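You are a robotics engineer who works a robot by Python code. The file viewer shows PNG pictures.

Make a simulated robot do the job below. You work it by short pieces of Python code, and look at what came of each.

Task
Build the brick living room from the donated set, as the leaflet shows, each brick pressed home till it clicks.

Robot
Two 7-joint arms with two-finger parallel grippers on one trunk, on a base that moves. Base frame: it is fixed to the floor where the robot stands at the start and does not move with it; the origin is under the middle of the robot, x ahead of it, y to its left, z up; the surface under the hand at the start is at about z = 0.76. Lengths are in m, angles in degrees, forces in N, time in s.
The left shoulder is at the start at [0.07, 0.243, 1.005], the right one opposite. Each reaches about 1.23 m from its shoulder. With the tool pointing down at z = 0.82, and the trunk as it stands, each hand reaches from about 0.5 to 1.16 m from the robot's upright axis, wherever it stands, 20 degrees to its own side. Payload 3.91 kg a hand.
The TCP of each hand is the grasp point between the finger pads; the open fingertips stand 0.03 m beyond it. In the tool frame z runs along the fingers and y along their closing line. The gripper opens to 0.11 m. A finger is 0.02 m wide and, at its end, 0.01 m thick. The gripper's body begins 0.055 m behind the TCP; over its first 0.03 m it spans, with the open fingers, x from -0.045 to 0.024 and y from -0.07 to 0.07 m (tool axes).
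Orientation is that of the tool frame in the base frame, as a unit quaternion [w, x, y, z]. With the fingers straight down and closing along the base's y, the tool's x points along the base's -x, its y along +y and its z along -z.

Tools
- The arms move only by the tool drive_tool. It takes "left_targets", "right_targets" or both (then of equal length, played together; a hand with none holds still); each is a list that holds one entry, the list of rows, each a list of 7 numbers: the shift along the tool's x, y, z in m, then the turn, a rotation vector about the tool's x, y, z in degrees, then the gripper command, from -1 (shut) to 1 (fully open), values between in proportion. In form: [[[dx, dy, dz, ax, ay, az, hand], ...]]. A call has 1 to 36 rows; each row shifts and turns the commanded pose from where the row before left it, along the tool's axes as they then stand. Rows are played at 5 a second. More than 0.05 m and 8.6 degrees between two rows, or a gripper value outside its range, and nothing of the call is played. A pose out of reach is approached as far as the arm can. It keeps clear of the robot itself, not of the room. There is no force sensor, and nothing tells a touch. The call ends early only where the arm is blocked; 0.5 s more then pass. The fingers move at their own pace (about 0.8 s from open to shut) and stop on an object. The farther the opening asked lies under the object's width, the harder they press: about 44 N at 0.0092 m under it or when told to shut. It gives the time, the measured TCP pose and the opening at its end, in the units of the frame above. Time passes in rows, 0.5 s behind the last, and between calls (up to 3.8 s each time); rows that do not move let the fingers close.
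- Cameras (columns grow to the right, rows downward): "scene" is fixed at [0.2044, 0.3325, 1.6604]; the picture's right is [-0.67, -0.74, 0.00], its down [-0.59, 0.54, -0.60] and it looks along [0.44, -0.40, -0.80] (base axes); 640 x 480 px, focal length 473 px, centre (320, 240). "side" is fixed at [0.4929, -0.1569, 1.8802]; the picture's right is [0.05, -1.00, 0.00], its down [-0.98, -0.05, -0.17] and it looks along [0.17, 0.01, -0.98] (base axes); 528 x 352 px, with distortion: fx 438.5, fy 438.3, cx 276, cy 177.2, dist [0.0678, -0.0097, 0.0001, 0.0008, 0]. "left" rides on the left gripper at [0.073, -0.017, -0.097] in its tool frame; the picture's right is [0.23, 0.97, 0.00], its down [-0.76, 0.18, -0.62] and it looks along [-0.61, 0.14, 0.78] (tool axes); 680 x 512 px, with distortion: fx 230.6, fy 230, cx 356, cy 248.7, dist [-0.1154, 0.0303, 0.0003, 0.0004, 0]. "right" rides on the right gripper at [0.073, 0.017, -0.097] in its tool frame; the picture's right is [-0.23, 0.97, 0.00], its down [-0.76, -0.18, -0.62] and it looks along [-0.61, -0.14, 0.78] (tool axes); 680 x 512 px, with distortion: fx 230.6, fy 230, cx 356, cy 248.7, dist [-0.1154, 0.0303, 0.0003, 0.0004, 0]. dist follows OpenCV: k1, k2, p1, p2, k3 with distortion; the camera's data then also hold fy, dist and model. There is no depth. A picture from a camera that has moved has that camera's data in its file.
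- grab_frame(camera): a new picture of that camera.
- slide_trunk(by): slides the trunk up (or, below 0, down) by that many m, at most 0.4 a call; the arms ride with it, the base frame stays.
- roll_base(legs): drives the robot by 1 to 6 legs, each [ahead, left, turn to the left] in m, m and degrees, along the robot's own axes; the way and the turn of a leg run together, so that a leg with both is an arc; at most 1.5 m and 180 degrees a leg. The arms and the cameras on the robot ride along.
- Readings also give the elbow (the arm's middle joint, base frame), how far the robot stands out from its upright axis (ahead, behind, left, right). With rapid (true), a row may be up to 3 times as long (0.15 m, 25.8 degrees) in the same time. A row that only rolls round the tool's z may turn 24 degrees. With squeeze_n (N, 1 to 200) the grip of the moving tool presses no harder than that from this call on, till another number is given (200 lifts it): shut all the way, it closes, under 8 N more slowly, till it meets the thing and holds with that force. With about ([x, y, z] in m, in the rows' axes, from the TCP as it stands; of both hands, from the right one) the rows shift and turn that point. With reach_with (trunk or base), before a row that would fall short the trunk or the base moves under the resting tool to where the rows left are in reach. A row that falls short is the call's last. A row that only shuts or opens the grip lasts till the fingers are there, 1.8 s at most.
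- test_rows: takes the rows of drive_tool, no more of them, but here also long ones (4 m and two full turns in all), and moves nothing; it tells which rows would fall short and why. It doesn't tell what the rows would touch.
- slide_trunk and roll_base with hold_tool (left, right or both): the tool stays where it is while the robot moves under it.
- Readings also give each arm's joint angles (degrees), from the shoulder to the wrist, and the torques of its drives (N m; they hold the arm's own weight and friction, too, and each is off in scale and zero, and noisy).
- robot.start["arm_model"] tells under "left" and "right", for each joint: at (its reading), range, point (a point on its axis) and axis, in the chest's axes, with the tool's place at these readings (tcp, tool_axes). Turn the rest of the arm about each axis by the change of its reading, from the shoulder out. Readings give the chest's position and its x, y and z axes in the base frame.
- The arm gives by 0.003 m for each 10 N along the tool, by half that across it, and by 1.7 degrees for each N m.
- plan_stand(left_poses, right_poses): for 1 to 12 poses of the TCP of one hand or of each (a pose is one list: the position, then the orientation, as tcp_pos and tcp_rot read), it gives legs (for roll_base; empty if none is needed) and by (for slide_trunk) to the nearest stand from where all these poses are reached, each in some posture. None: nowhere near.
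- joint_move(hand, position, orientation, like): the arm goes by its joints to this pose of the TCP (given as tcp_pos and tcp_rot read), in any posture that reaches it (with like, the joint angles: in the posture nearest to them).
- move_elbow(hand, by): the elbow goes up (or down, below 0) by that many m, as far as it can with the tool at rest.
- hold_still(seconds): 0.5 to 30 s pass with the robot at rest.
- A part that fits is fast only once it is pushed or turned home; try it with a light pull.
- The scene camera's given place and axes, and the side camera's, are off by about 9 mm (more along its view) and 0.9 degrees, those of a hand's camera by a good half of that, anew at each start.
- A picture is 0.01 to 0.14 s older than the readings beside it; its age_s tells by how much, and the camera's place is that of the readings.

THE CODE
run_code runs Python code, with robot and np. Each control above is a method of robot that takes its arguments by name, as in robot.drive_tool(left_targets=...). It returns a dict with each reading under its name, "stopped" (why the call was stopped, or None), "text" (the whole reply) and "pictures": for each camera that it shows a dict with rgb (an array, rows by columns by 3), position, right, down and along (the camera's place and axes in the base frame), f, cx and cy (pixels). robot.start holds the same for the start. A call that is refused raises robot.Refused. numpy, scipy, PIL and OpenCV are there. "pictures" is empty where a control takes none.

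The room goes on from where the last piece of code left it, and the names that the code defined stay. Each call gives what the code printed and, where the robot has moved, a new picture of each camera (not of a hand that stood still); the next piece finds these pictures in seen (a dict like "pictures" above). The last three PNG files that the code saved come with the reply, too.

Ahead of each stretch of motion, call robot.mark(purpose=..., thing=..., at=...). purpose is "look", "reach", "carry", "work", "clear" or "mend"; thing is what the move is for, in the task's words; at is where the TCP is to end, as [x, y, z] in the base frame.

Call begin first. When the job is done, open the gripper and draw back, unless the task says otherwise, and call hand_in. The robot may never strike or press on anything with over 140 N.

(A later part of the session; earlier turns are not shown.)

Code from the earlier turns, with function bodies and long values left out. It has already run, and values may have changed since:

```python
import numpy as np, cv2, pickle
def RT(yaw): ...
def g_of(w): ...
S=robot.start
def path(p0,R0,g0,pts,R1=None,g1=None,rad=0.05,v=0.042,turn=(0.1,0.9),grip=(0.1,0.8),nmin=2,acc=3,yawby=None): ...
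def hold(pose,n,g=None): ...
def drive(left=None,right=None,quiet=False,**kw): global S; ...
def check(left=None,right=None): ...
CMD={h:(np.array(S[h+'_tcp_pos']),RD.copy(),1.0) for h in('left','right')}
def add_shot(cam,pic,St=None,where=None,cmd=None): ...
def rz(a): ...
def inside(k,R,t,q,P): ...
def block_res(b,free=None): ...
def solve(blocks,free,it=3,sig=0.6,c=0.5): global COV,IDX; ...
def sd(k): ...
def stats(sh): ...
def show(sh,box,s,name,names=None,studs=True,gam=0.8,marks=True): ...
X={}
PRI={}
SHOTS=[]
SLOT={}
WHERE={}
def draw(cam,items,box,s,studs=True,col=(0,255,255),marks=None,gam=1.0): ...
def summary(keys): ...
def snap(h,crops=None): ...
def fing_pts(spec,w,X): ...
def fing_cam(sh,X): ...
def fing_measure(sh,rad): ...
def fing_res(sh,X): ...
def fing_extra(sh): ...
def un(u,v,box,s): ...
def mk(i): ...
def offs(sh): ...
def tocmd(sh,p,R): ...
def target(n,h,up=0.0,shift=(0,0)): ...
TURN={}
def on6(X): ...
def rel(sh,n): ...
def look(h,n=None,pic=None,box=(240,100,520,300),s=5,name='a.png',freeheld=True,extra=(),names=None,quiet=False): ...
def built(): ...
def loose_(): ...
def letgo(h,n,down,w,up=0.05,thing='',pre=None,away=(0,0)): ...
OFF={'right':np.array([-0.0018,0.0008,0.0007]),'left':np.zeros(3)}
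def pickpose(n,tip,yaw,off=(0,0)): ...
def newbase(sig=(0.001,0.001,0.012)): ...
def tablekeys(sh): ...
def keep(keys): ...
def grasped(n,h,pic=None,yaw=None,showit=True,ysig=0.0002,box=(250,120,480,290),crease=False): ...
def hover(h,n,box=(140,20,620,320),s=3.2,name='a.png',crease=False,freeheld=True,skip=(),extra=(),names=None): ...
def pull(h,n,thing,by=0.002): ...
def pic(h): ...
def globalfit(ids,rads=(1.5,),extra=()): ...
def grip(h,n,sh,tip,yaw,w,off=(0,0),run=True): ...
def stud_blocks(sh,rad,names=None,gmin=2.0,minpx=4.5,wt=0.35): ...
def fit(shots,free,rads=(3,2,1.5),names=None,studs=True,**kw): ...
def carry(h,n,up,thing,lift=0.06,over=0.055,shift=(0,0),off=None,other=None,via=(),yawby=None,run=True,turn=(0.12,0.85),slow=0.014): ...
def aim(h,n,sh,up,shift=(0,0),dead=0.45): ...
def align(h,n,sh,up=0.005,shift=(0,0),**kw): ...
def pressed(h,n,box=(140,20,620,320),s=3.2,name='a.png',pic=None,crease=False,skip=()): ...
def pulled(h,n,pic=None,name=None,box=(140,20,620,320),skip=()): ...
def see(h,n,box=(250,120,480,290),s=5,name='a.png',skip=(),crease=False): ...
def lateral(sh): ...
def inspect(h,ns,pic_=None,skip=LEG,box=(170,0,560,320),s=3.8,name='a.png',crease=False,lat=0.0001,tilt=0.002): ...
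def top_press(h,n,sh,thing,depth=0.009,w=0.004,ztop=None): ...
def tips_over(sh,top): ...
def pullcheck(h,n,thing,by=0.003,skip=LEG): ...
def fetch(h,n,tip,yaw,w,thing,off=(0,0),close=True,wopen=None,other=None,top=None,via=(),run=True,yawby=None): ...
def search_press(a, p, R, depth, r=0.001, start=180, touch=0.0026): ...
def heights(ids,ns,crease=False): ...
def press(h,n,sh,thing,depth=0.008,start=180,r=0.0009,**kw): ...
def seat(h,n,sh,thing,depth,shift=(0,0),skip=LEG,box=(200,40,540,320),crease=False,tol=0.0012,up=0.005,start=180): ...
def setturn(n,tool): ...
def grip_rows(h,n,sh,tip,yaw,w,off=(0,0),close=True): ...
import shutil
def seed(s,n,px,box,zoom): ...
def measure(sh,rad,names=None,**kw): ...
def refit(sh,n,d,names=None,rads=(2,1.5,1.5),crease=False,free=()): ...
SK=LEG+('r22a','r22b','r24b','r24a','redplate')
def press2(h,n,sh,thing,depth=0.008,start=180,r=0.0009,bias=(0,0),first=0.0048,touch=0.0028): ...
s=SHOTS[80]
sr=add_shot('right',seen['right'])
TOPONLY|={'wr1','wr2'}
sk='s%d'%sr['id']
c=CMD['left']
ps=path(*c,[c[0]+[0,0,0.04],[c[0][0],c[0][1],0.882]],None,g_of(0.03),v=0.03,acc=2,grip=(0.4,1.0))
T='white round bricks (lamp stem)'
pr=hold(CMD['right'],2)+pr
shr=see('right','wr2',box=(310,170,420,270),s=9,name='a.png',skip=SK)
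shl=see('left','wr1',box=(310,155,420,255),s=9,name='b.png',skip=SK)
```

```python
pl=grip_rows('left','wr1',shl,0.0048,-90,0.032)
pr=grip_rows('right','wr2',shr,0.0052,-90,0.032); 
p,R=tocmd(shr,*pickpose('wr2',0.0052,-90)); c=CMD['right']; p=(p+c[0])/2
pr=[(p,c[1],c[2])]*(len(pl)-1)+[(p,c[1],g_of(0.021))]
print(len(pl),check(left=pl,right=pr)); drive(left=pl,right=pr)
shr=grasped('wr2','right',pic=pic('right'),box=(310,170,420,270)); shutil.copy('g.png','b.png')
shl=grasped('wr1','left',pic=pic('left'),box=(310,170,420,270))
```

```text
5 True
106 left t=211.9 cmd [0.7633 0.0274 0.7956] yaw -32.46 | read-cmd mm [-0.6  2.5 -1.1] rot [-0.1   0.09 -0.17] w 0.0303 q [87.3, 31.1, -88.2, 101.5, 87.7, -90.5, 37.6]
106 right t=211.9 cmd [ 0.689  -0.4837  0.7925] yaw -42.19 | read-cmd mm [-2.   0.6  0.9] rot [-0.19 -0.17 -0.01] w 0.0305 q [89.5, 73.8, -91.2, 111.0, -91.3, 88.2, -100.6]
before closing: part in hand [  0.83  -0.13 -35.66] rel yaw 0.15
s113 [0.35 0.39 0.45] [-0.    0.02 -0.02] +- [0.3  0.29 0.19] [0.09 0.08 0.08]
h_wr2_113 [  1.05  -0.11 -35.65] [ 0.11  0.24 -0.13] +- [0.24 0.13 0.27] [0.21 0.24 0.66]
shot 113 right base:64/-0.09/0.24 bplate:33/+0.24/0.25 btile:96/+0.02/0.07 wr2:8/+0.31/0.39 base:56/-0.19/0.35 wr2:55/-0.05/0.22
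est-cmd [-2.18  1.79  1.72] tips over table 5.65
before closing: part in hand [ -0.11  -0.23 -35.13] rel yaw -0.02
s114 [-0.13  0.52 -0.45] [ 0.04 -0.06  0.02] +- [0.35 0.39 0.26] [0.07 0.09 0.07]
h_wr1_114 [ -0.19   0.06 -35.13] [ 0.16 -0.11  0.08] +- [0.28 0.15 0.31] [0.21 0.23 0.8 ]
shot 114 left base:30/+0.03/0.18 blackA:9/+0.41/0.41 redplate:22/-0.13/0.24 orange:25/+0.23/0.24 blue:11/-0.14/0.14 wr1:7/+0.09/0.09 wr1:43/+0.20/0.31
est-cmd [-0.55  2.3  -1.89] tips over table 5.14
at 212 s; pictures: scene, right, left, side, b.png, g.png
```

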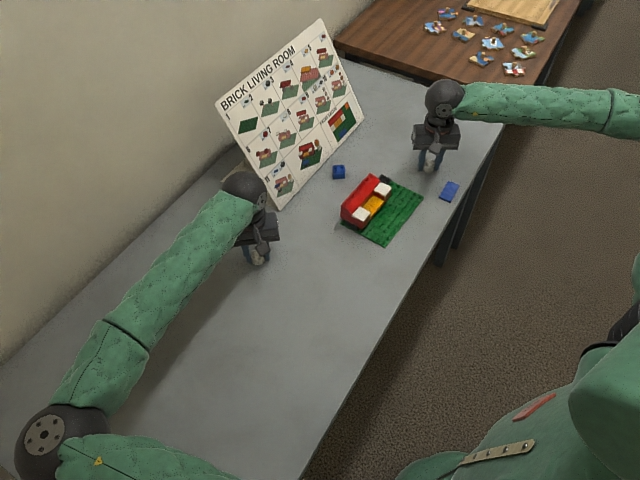

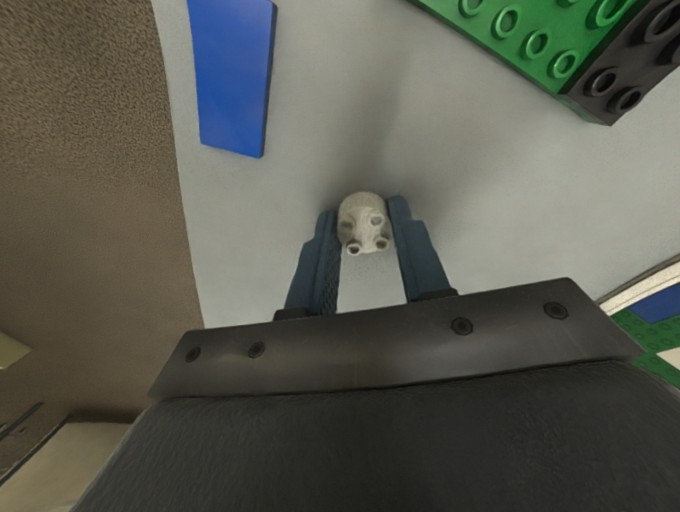

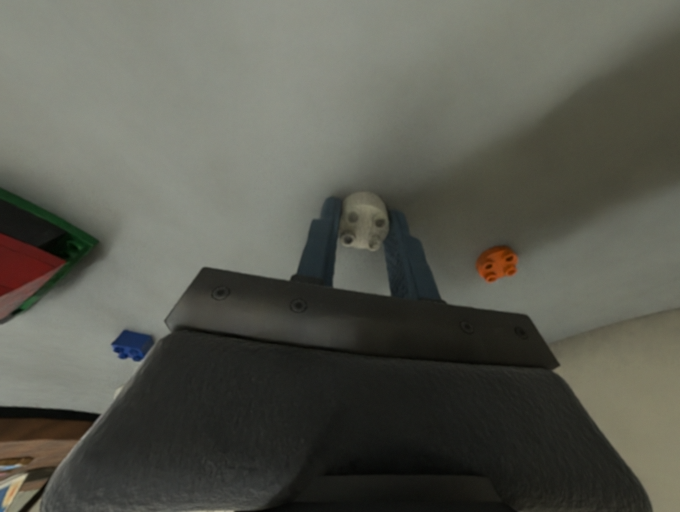

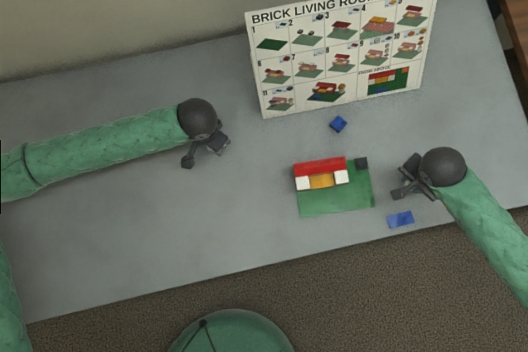

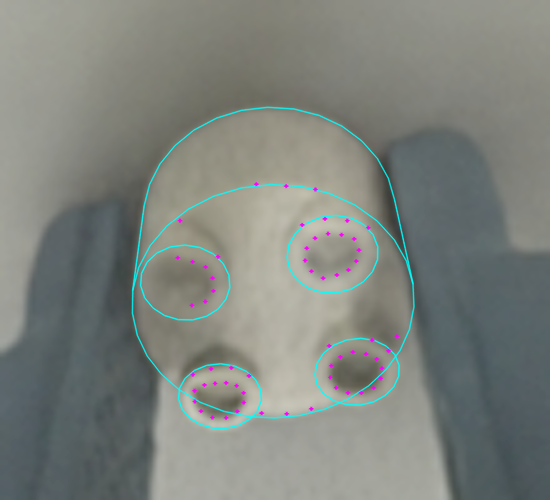

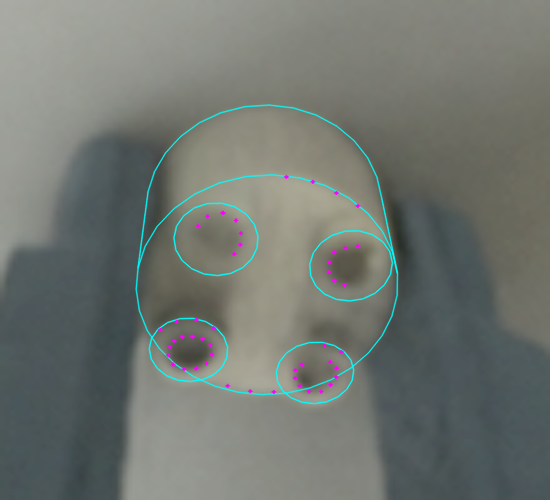

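```python
setturn('wr2',-90); setturn('wr1',-90); print(TURN['wr2'],TURN['wr1'])
for n in('wr1','wr2'):
    k=WHERE[n][2]; PRI[k]=(X[k].copy(),np.array([0.0004,0.0002,0.0004,0.005,0.012,0.008]))
T='white round brick (lower lamp stem)'
ps=carry('right','wr2',0.0095,T,lift=0.04,over=0.022)
seen['right']=pic('right'); sh=hover('right','wr2',skip=SK,name=None)
show(sh,(220,40,480,300),4.5,'a.png',names=['base','bplate','wr2','sl2','wt2','blue'],studs=False,gam=0.7)
```

```text
0.0 0.0
rows 11 to [ 0.7338 -0.3566  0.8153] yaw -77.6
107 right t=214.4 cmd [ 0.7338 -0.3566  0.8153] yaw -77.64 | read-cmd mm [-3.9  0.2  1.2] rot [ 0.08  0.09 -0.02] w 0.0305 q [89.3, 61.5, -88.8, 109.7, -90.8, 90.7, -54.1]
s115 [ 0.26  0.73 -0.27] [-0.09 -0.11  0.02] +- [0.23 0.24 0.08] [0.03 0.03 0.07]
base15 [ 668.46 -288.68] 12.08 +- [0.24 0.24] 0.07
h_wr2_113 [  1.01  -0.12 -35.69] [ 0.11  0.33 -0.17] +- [0.27 0.14 0.32] [0.26 0.48 0.4 ]
shot 115 right base:70/+0.15/0.21 yt2:19/-0.09/0.14 sl2:76/-0.13/0.17 bplate:30/+0.02/0.12 btile:40/+0.02/0.07 blue:62/+0.08/0.16 wt2:106/+0.22/0.22 wr2:9/+0.14/0.19 base:379/-0.02/0.22 sl2:32/-0.54/0.61 wr2:55/-0.02/0.19 blue:65/+0.03/0.26
est-cmd [-2.57  1.13  1.  ] [-0.14 -0.06 -0.04]
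wr2 from its seat (back,left,up) mm [-0.73  0.24  9.26] turn [-0.07 -0.04  0.07]
at 214 s; pictures: scene, right, side, a.png
```

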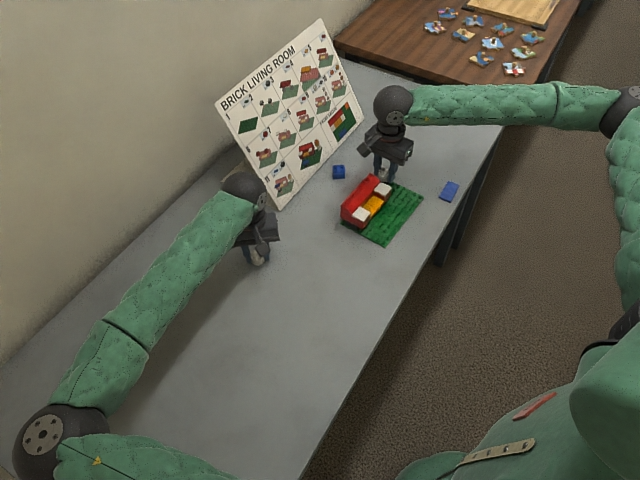

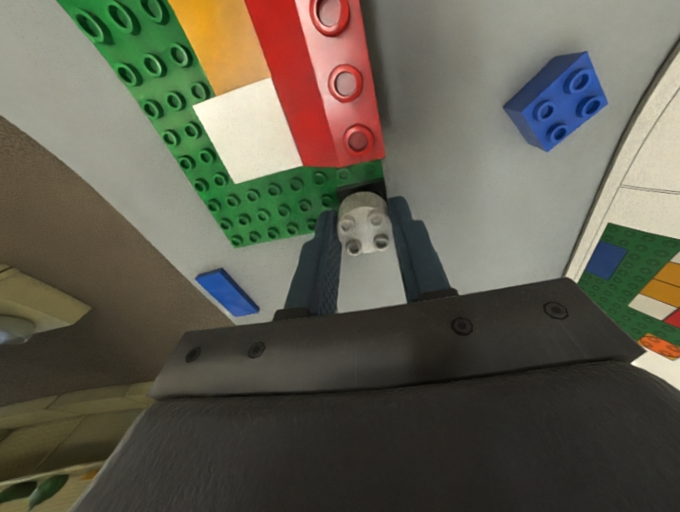

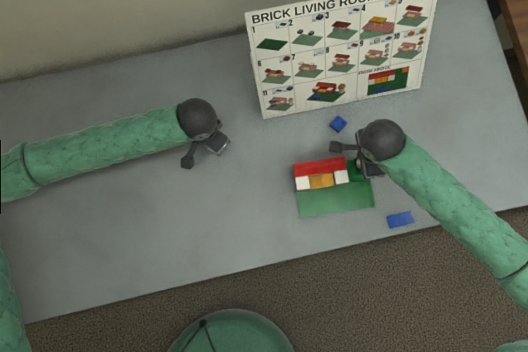

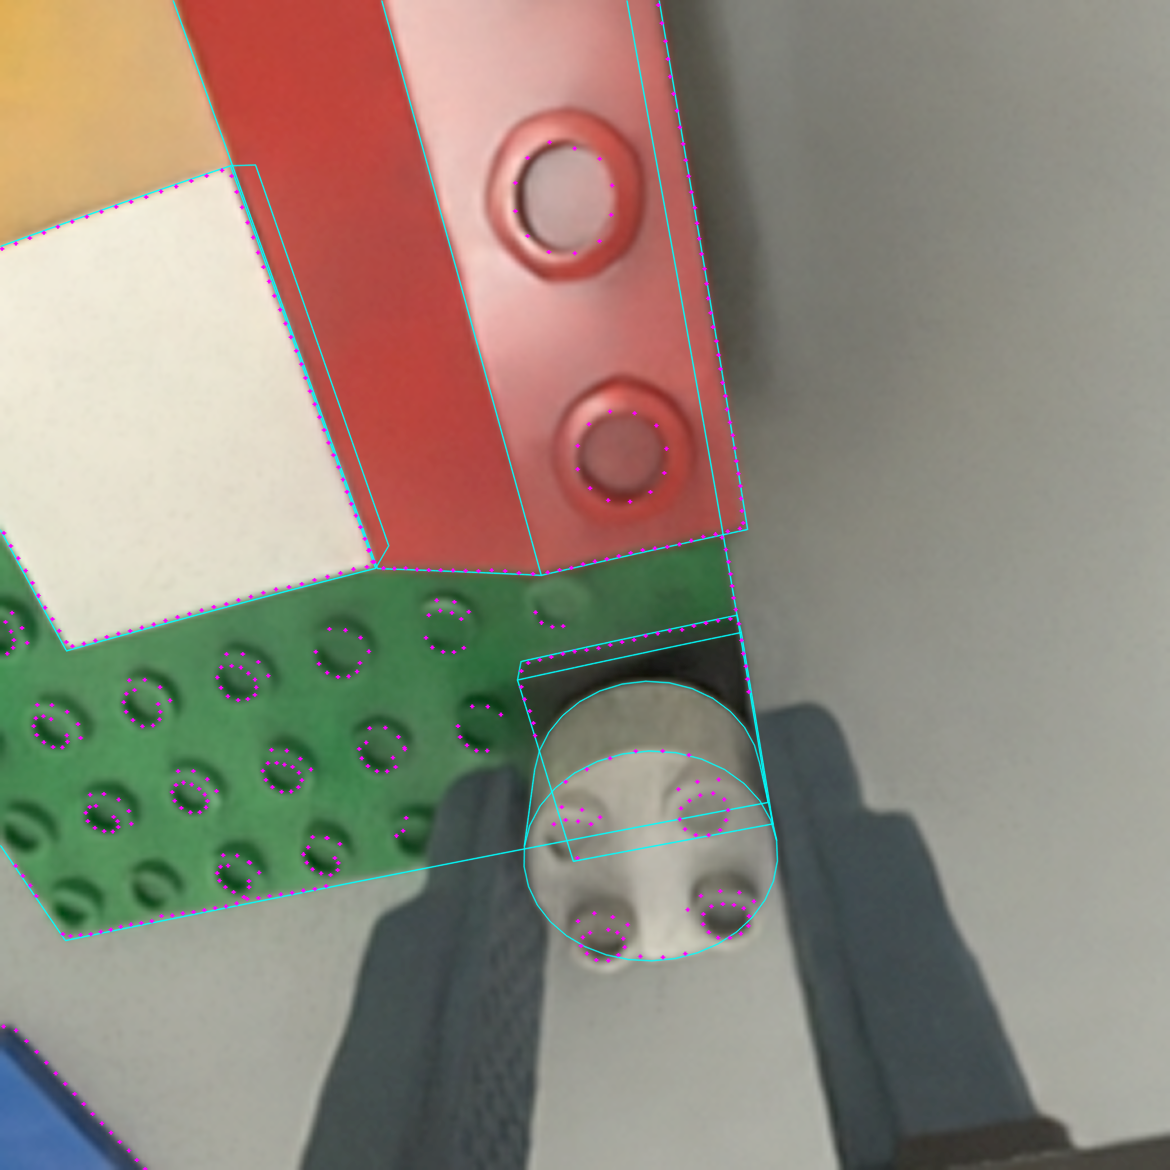

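```python
TOPONLY.discard('wr2')
sh=align('right','wr2',sh,up=0.0053,skip=SK,name=None)
e=sh['rel'][0]
if np.linalg.norm(e[:2])<0.0013:
    press2('right','wr2',sh,T,depth=0.009,start=0,r=0.0008,first=0.0047)
    sh=pressed('right','wr2',pic=pic('right'),skip=SK,name=None)
show(sh,(290,140,450,280),7,'a.png',names=['base','bplate','wr2'],studs=False,gam=0.6)
```

```text
108 right t=215.1 cmd [ 0.7346 -0.3567  0.8114] yaw -77.64 | read-cmd mm [-3.1 -0.2  1.7] rot [ 0.01  0.   -0.02] w 0.0305 q [89.1, 61.4, -88.8, 109.6, -91.0, 90.5, -54.2]
s116 [ 0.7   0.83 -0.33] [-0.03 -0.1   0.02] +- [0.23 0.24 0.07] [0.03 0.03 0.07]
base15 [ 668.38 -288.77] 12.03 +- [0.24 0.24] 0.07
h_wr2_113 [  0.93  -0.15 -35.6 ] [ 0.13  0.35 -0.13] +- [0.2  0.12 0.31] [0.26 0.49 0.41]
shot 116 right base:70/+0.16/0.20 yt2:18/-0.13/0.13 sl2:77/-0.14/0.18 bplate:30/+0.02/0.14 wr2:15/-0.02/0.09 btile:41/+0.05/0.08 blue:64/+0.07/0.18 wt2:107/+0.28/0.28 base:360/-0.02/0.23 sl2:30/-0.50/0.50 wr2:54/+0.08/0.22 blue:65/+0.05/0.28
est-cmd [-2.59  0.56  1.71] [-0.11 -0.1  -0.05]
wr2 from its seat (back,left,up) mm [ 0.02 -0.34  6.09] turn [-0.02 -0.1   0.16]
109 right t=217.8 cmd [ 0.7345 -0.3564  0.7963] yaw -77.64 | read-cmd mm [-1.6  0.8 10.4] rot [-0.13 -0.18 -0.19] w 0.0305 q [88.4, 61.3, -88.8, 109.4, -91.7, 89.9, -54.2]
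[23.5, 0.81, 9.59, 1.01, 0.7, 0.46, -0.63]
h_wr2_113 [  1.    -0.13 -35.64] [ 0.15  0.39 -0.18] +- [0.2  0.13 0.32] [0.26 0.5  0.41]
shot 117 right base:63/+0.18/0.19 yt2:19/-0.23/0.23 sl2:82/-0.12/0.16 bplate:27/+0.08/0.14 wr2:15/+0.01/0.13 wt2:114/+0.32/0.32 base:332/-0.04/0.23 sl2:28/-0.45/0.49 wr2:52/-0.02/0.29
est-cmd [-2.78  0.5  10.47] [-0.2  -0.31 -0.55]
wr2 from its seat (back,left,up) mm [-0.07 -0.17 -0.28] turn [-0.11 -0.3  -0.39]
at 218 s; pictures: scene, right, side, a.png
```

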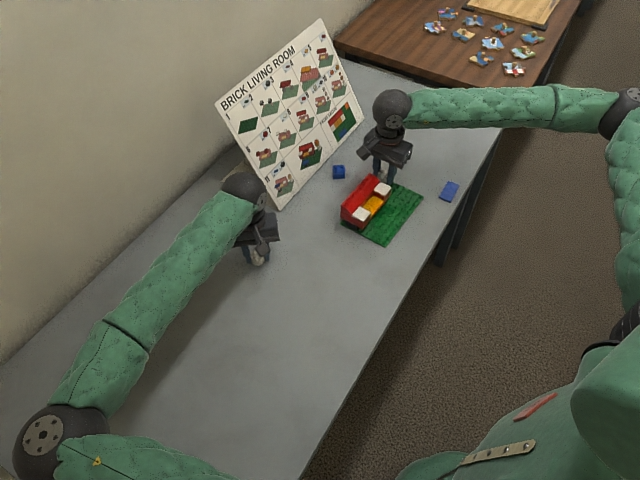

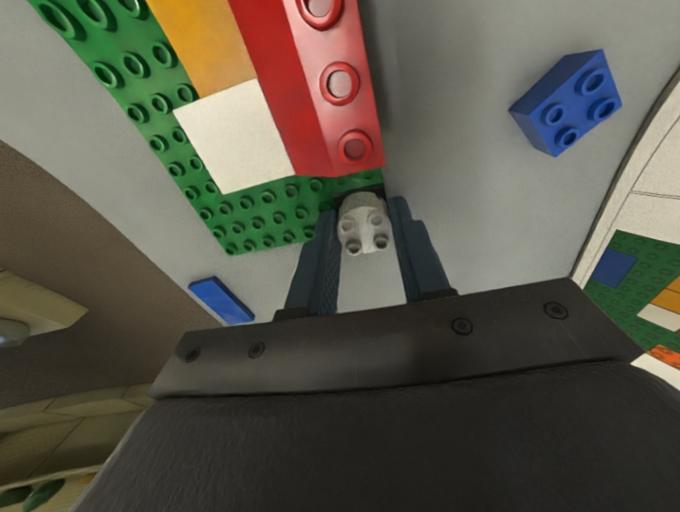

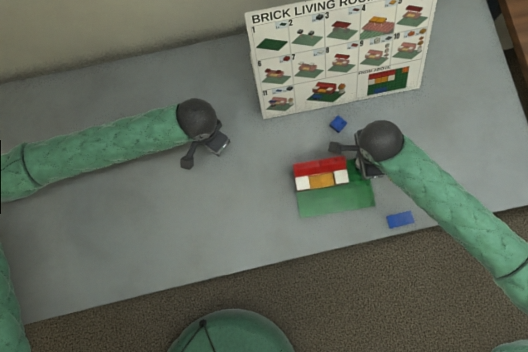

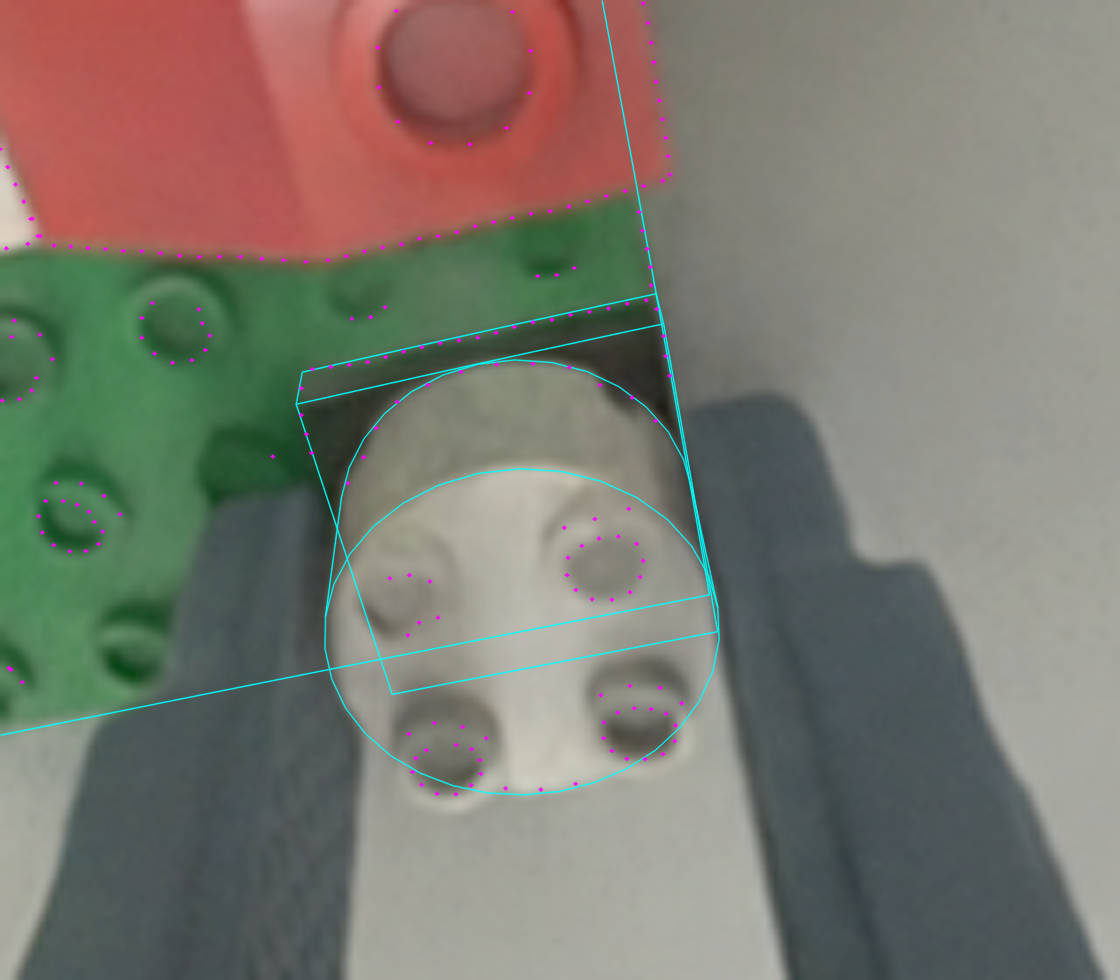

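```python
z0=np.array(S['right_tcp_pos'])
ok,sh=pullcheck('right','wr2',T,by=0.002,skip=SK); print(np.array(S['right_tcp_pos'])-z0)
```

```text
110 right t=218.6 cmd [ 0.7345 -0.3564  0.8073] yaw -77.64 | read-cmd mm [-2.   0.6  0.3] rot [-0.24  0.06 -0.02] w 0.0305 q [88.5, 61.3, -88.6, 109.4, -91.4, 90.4, -54.2]
shot 118 right base:64/+0.18/0.21 yt2:19/-0.11/0.13 sl2:81/-0.10/0.16 bplate:27/+0.10/0.14 wr2:15/+0.02/0.19 wt2:113/+0.29/0.29 base:338/-0.06/0.21 sl2:28/-0.51/0.51 wr2:53/+0.06/0.20
wr2 from its seat (back,left,up) mm [-0.08 -0.21 -0.28] turn [ 0.35 -0.05 -0.37]
hand rose over the table by 1.68 +- 0.09 mm, over the model by 0.03 mm
HOLDS
[-0.0004 -0.0002  0.0009]
at 219 s; pictures: scene, side
```

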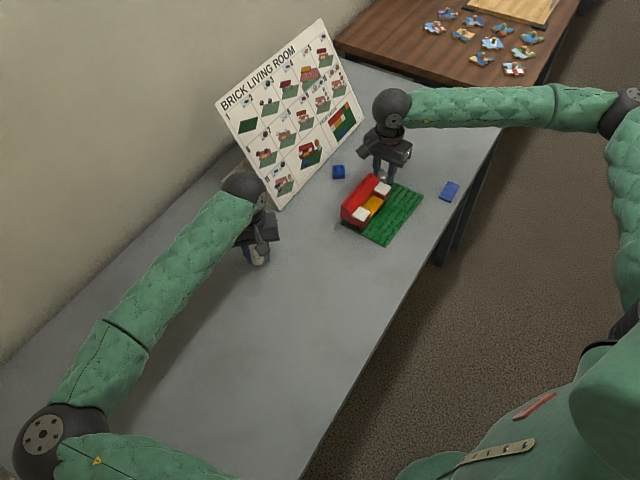

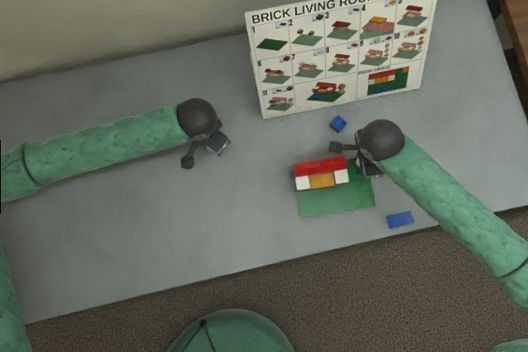

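```python
letgo('right','wr2',sh['lift']+0.0003,0.042,thing=T,up=0.042); newbase()
si=inspect('right',['wr2'],pic('right'),skip=SK,box=(280,110,450,270),s=6,name='b.png')
c=CMD['right']; pr=path(*c,[[0.66,-0.47,0.868],[0.575,-0.555,0.868]],RT(-72.5),g_of(0.05),turn=(0.2,0.95))
T='white round brick (upper lamp stem)'
ps=carry('left','wr1',0.0095,T,lift=0.06,over=0.053,other={'right':pr},off=np.array([-0.0015,0.002,-0.0013]))
seen['left']=pic('left'); sh=hover('left','wr1',skip=SK,name=None)
show(sh,(220,40,480,300),4.5,'a.png',names=['base','bplate','wr2','wr1','sl2','wt2','blue'],studs=False,gam=0.7)
```

```text
111 right t=220.1 cmd [ 0.7345 -0.3564  0.8473] yaw -77.64 | read-cmd mm [-1.3 -1.5  2.4] rot [-0.15 -0.01 -0.02] w 0.0423 q [92.1, 61.4, -88.4, 109.3, -88.6, 93.0, -54.4]
s119 [ 0.17 -0.03  0.64] [ 0.   -0.06 -0.04] +- [0.29 0.29 0.11] [0.04 0.04 0.08]
base16 [ 668.56 -288.37] 12.44 +- [0.3  0.29] 0.09
d_wr2_119 [-0.04 -0.02 -0.1 ] [ 0.   -0.01 -0.  ] +- [0.08 0.1  0.36] [0.11 0.11 0.11]
shot 119 right base:88/+0.08/0.13 yt2:16/-0.09/0.09 sl2:57/-0.11/0.11 bplate:24/-0.10/0.25 wr2:31/+0.29/0.32 btile:43/+0.03/0.12 blue:57/+0.01/0.10 wt2:82/+0.23/0.23 base:310/-0.06/0.25 sl2:35/-0.35/0.41 wr2:56/+0.01/0.17 blue:63/-0.01/0.20
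est-cmd [-1.7  -1.61  2.92]
rows 18 to [ 0.7342 -0.3584  0.8365] yaw -77.6
112 left t=224.0 cmd [ 0.7342 -0.3584  0.8365] yaw -77.64 | read-cmd mm [-2.2  1.2 -0.2] rot [-0.09 -0.02 -0.18] w 0.0303 q [90.8, -7.6, -88.1, 72.4, 90.0, -91.5, 2.2]
112 right t=224.0 cmd [ 0.575 -0.555  0.868] yaw -72.50 | read-cmd mm [-1.5  2.2  1.1] rot [-0.04 -0.25 -0.25] w 0.0502 q [93.0, 88.0, -86.3, 120.2, -87.2, 95.5, -74.9]
s120 [-0.36 -0.11 -0.18] [-0.   -0.14 -0.  ] +- [0.25 0.24 0.1 ] [0.05 0.04 0.07]
base16 [ 668.51 -288.32] 12.45 +- [0.25 0.24] 0.08
h_wr1_114 [ -0.09   0.1  -35.06] [0.14 0.05 0.1 ] +- [0.29 0.16 0.34] [0.27 0.6  0.42]
shot 120 left base:91/+0.10/0.12 yt2:10/-0.13/0.13 sl2:69/+0.05/0.20 bplate:24/-0.09/0.15 wr2:18/-0.25/0.33 btile:43/+0.07/0.10 blue:47/-0.06/0.11 wt2:92/-0.00/0.13 base:395/+0.05/0.33 sl2:40/-0.03/0.31 wr1:48/+0.33/0.36
est-cmd [-2.16  1.08 -1.07] [-0.09 -0.17 -0.17]
wr1 from its seat (back,left,up) mm [-0.7 -1.   9.8] turn [ 0.03 -0.12 -0.16]
at 224 s; pictures: scene, right, left, side, b.png, a.png
```

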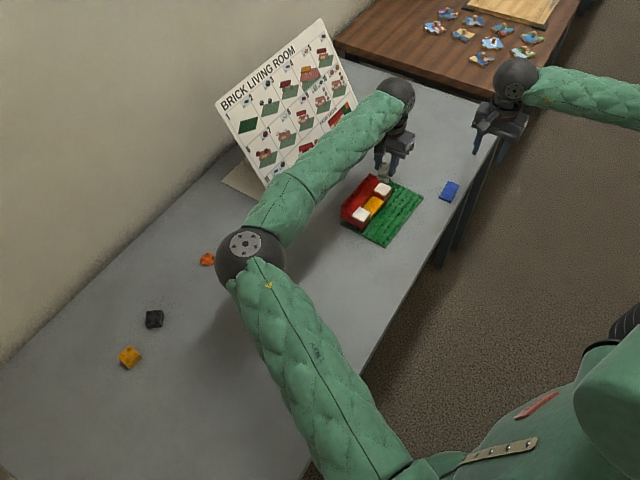

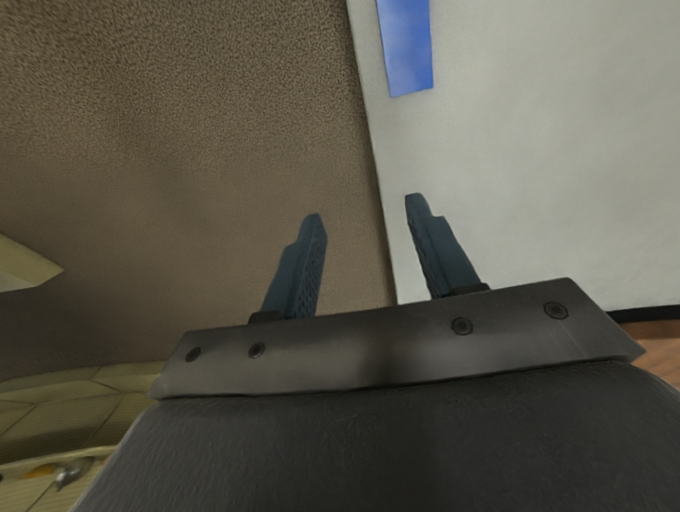

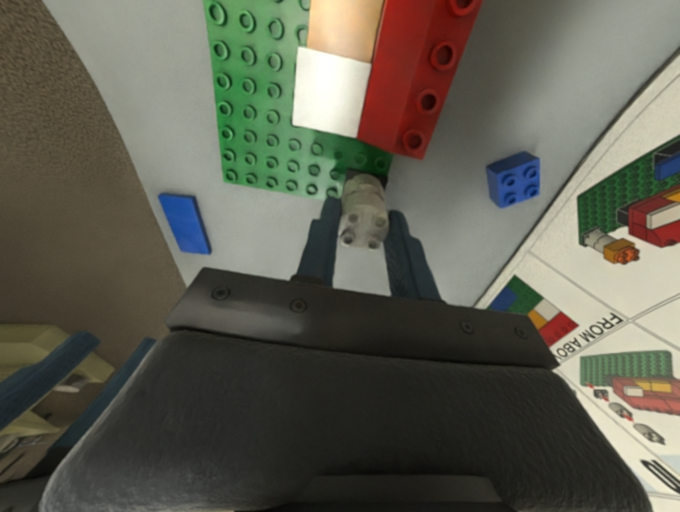

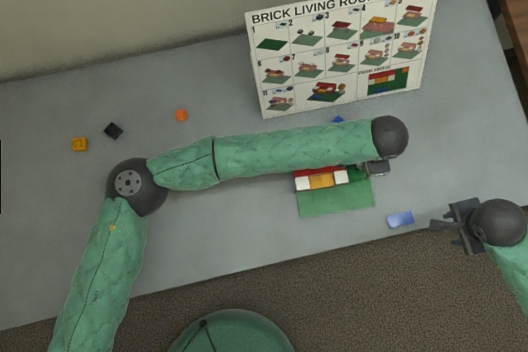

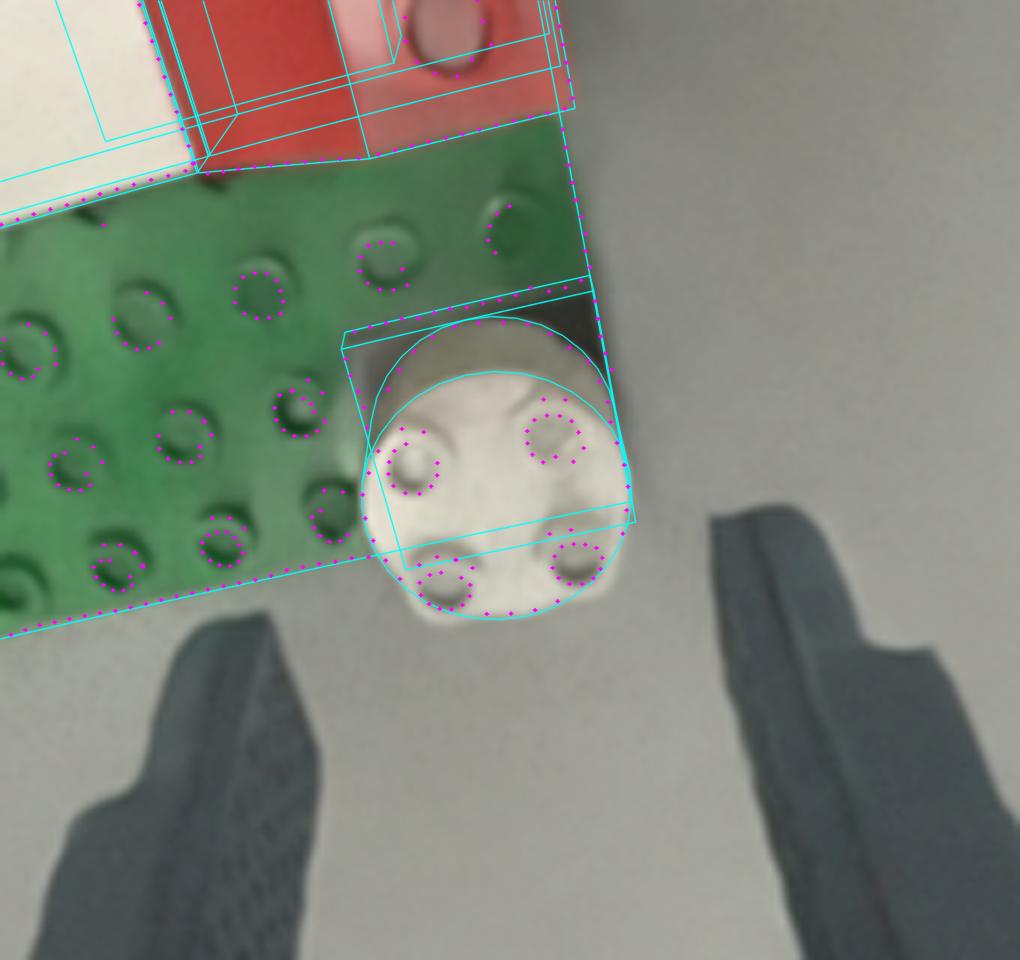

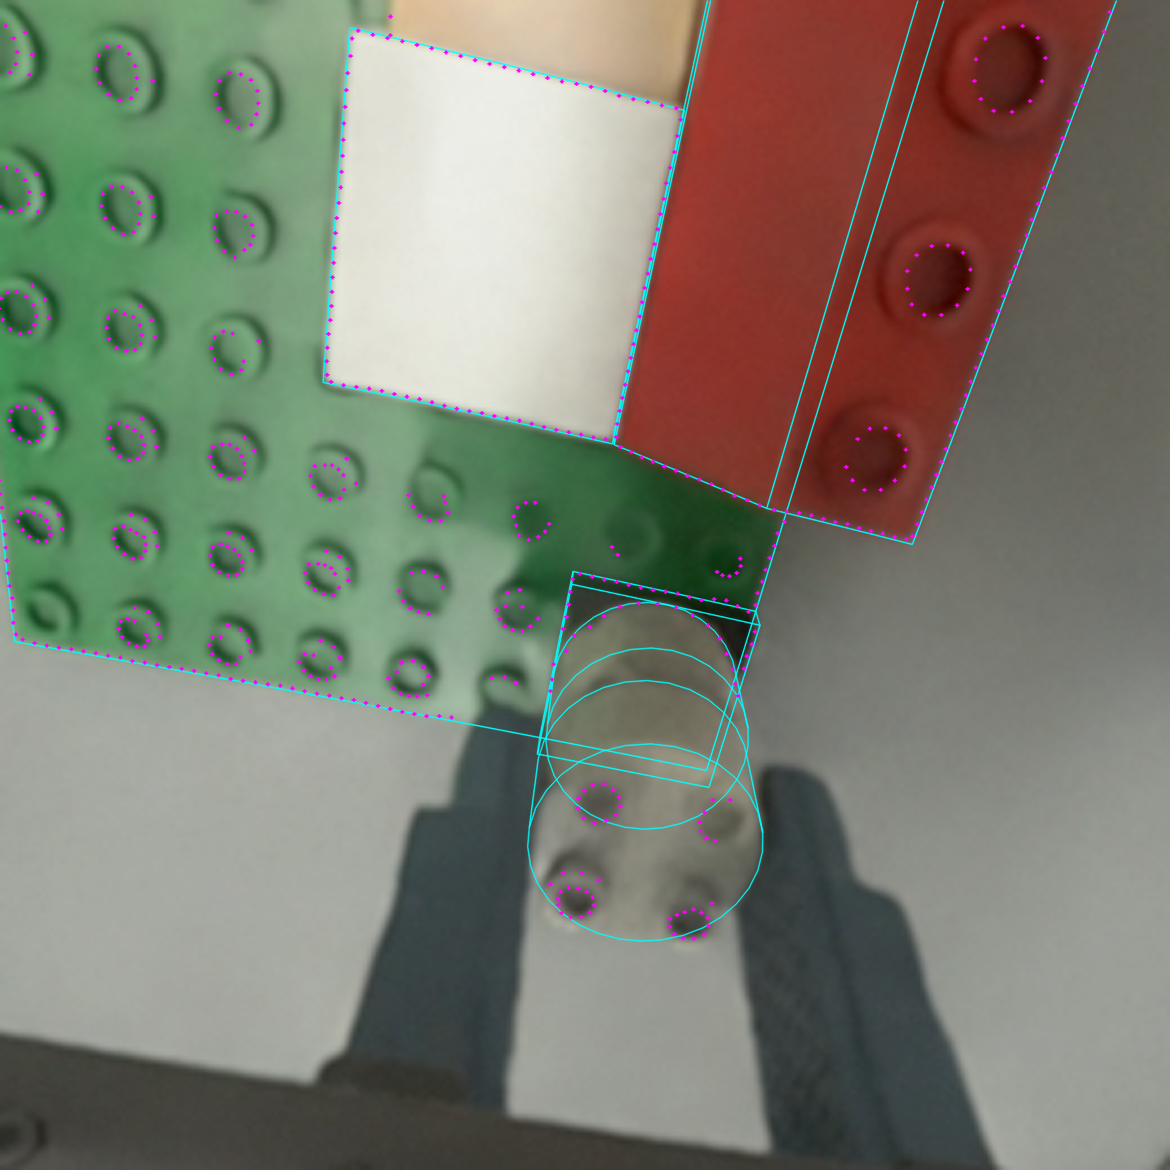

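```python
sh=align('left','wr1',sh,up=0.0053,skip=SK,name=None)
e=sh['rel'][0]
if np.linalg.norm(e[:2])<0.0013:
    press2('left','wr1',sh,T,depth=0.009,start=0,r=0.0008,first=0.0047)
    sh=pressed('left','wr1',pic=pic('left'),skip=SK,name=None)
show(sh,(290,140,450,280),7,'a.png',names=['base','bplate','wr2','wr1'],studs=False,gam=0.6)
```

```text
113 left t=224.7 cmd [ 0.7347 -0.3573  0.832 ] yaw -77.64 | read-cmd mm [-0.1  1.3 -1.3] rot [-0.09 -0.02 -0.18] w 0.0303 q [90.5, -7.6, -88.3, 72.2, 89.8, -91.4, 2.0]
s121 [-0.47  0.23  0.81] [-0.01 -0.14 -0.02] +- [0.24 0.24 0.1 ] [0.04 0.04 0.07]
base16 [ 668.59 -288.32] 12.45 +- [0.25 0.24] 0.08
h_wr1_114 [ -0.05   0.1  -35.02] [0.13 0.05 0.13] +- [0.29 0.16 0.34] [0.27 0.6  0.43]
shot 121 left base:92/+0.10/0.14 yt2:10/-0.32/0.32 sl2:70/+0.01/0.15 bplate:25/+0.04/0.15 wr2:16/-0.13/0.37 btile:45/+0.02/0.06 blue:49/-0.04/0.15 wt2:94/+0.09/0.16 base:388/+0.03/0.27 sl2:39/-0.01/0.28 wr1:46/+0.32/0.37
est-cmd [-0.35  1.08 -0.77] [-0.06 -0.11 -0.16]
wr1 from its seat (back,left,up) mm [ 1.65 -0.38  5.65] turn [ 0.08 -0.06 -0.12]
at 225 s; pictures: scene, left, side, a.png
```

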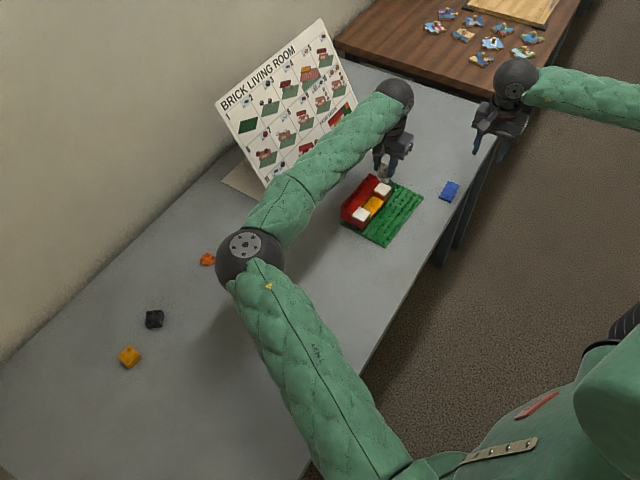

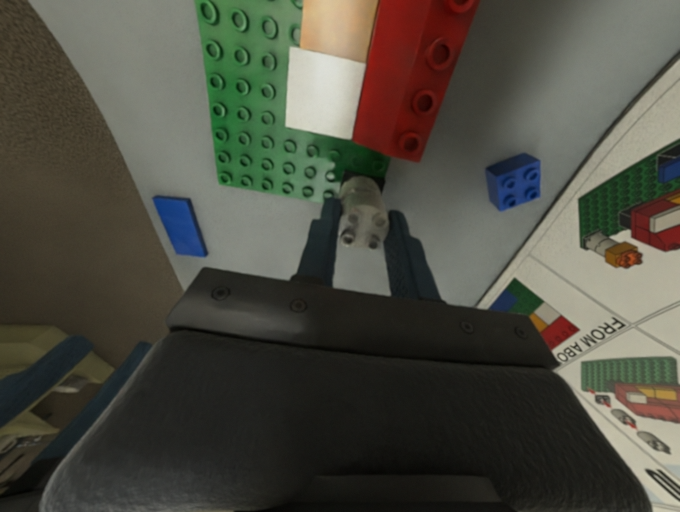

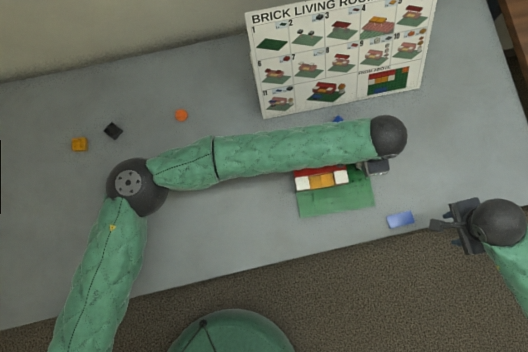

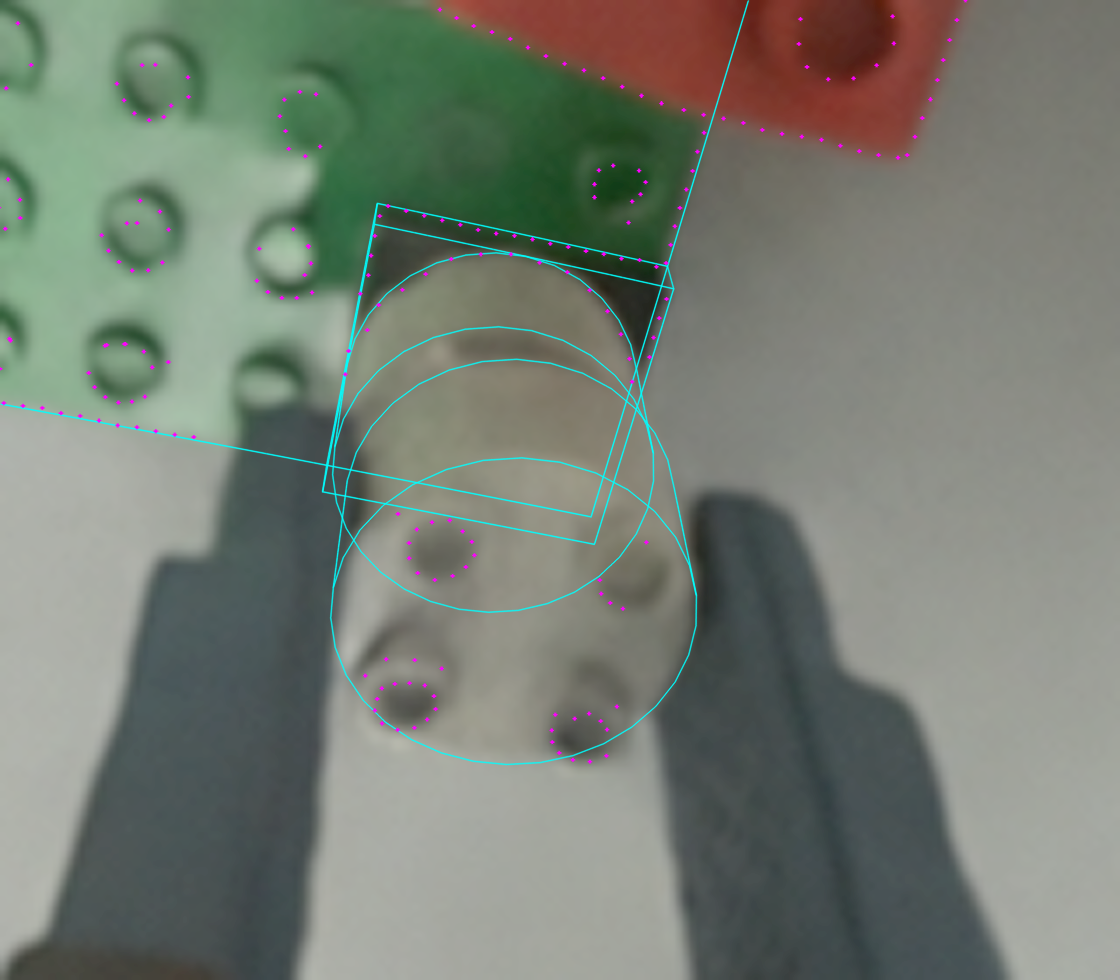

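```python
press2('left','wr1',sh,T,depth=0.009,start=180,r=0.0009,first=0.005,bias=(0.0005,-0.0003),touch=0.003)
sh=pressed('left','wr1',pic=pic('left'),skip=SK,name=None)
show(sh,(290,140,450,280),7,'a.png',names=['base','bplate','wr2','wr1'],studs=False,gam=0.6)
```

```text
114 left t=227.4 cmd [ 0.7336 -0.3574  0.8174] yaw -77.64 | read-cmd mm [-3.2  1.7  7.3] rot [-0.2   0.21 -0.27] w 0.0303 q [89.9, -7.5, -88.3, 72.3, 89.4, -91.3, 1.9]
[41.81, 3.54, 4.41, -5.05, -0.54, 0.22, 0.08]
h_wr1_114 [ -0.07   0.1  -35.05] [0.13 0.04 0.07] +- [0.29 0.16 0.34] [0.27 0.61 0.43]
shot 122 left base:88/+0.11/0.13 yt2:10/-0.19/0.19 sl2:74/-0.02/0.17 bplate:24/+0.01/0.34 wr2:15/-0.04/0.20 wt2:99/+0.08/0.15 base:380/+0.00/0.25 sl2:37/+0.02/0.24 wr1:47/+0.33/0.41
est-cmd [-0.81  1.09  8.38] [-0.09 -0.03 -0.42]
wr1 from its seat (back,left,up) mm [ 0.01 -0.17  0.11] turn [ 0.05  0.02 -0.44]
at 227 s; pictures: scene, left, side, a.png
```

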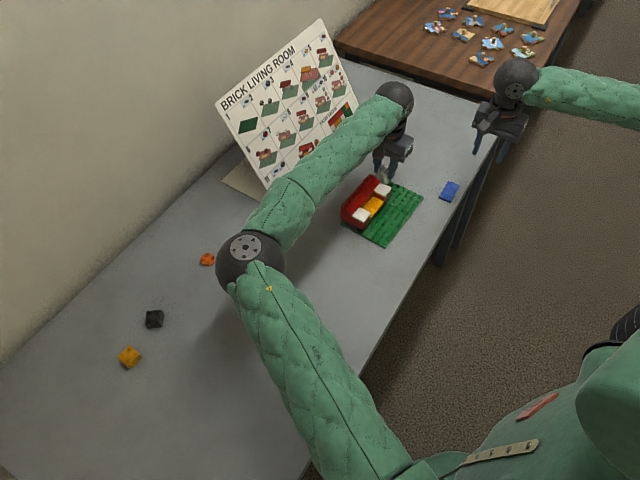

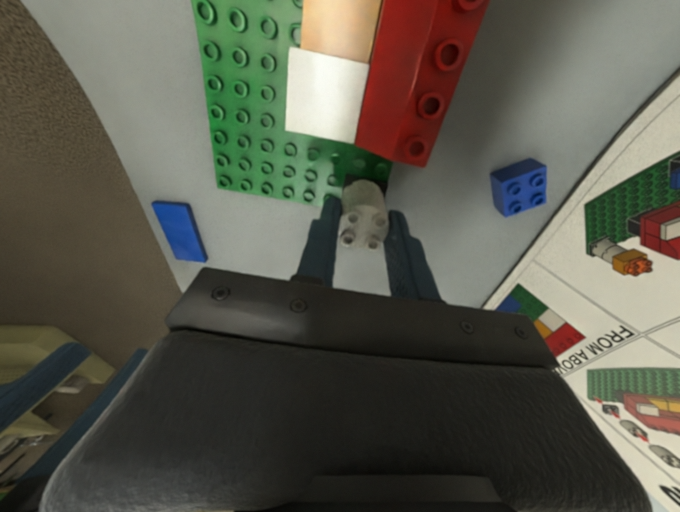

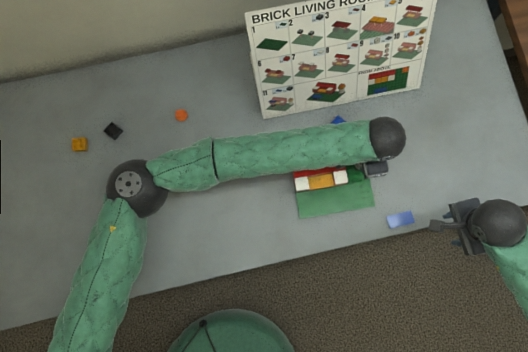

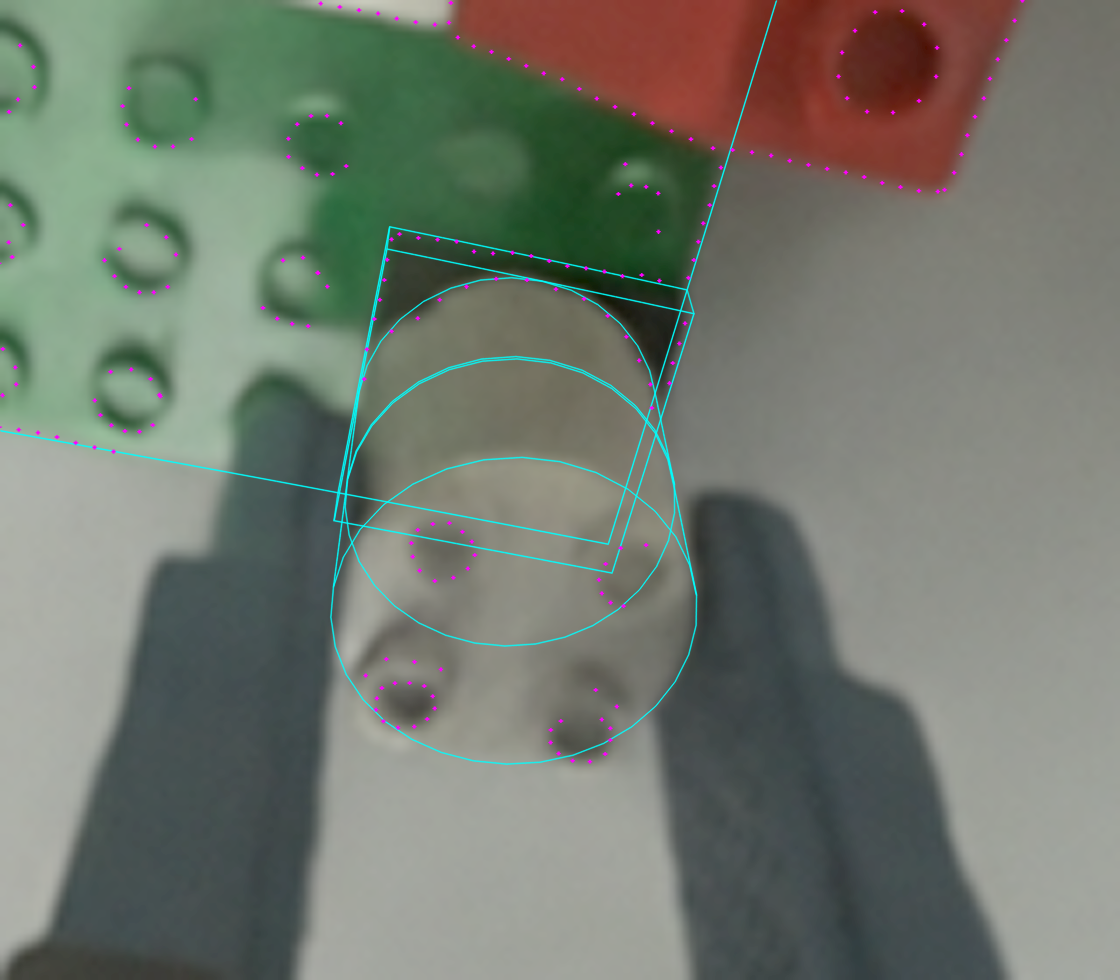

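```python
z0=np.array(S['left_tcp_pos'])
ok,sh=pullcheck('left','wr1',T,by=0.0026,skip=SK); print(np.array(S['left_tcp_pos'])-z0)
```

```text
115 left t=228.9 cmd [ 0.7336 -0.3574  0.829 ] yaw -77.64 | read-cmd mm [-0.7  0.6 -1.2] rot [-0.11  0.14 -0.18] w 0.0303 q [90.0, -7.4, -88.0, 72.7, 89.3, -91.4, 2.3]
shot 123 left base:87/+0.09/0.11 yt2:9/-0.36/0.36 sl2:73/-0.07/0.18 bplate:25/+0.04/0.28 wr2:15/+0.05/0.23 wt2:98/+0.08/0.16 base:398/+0.01/0.25 sl2:36/+0.07/0.37 wr1:48/+0.32/0.41
wr1 from its seat (back,left,up) mm [-0.02 -0.16  0.28] turn [ 0.47 -0.05 -0.4 ]
hand rose over the table by 1.99 +- 0.12 mm, over the model by 0.18 mm
HOLDS
[ 0.0025 -0.0011  0.0031]
at 229 s; pictures: scene, side
```

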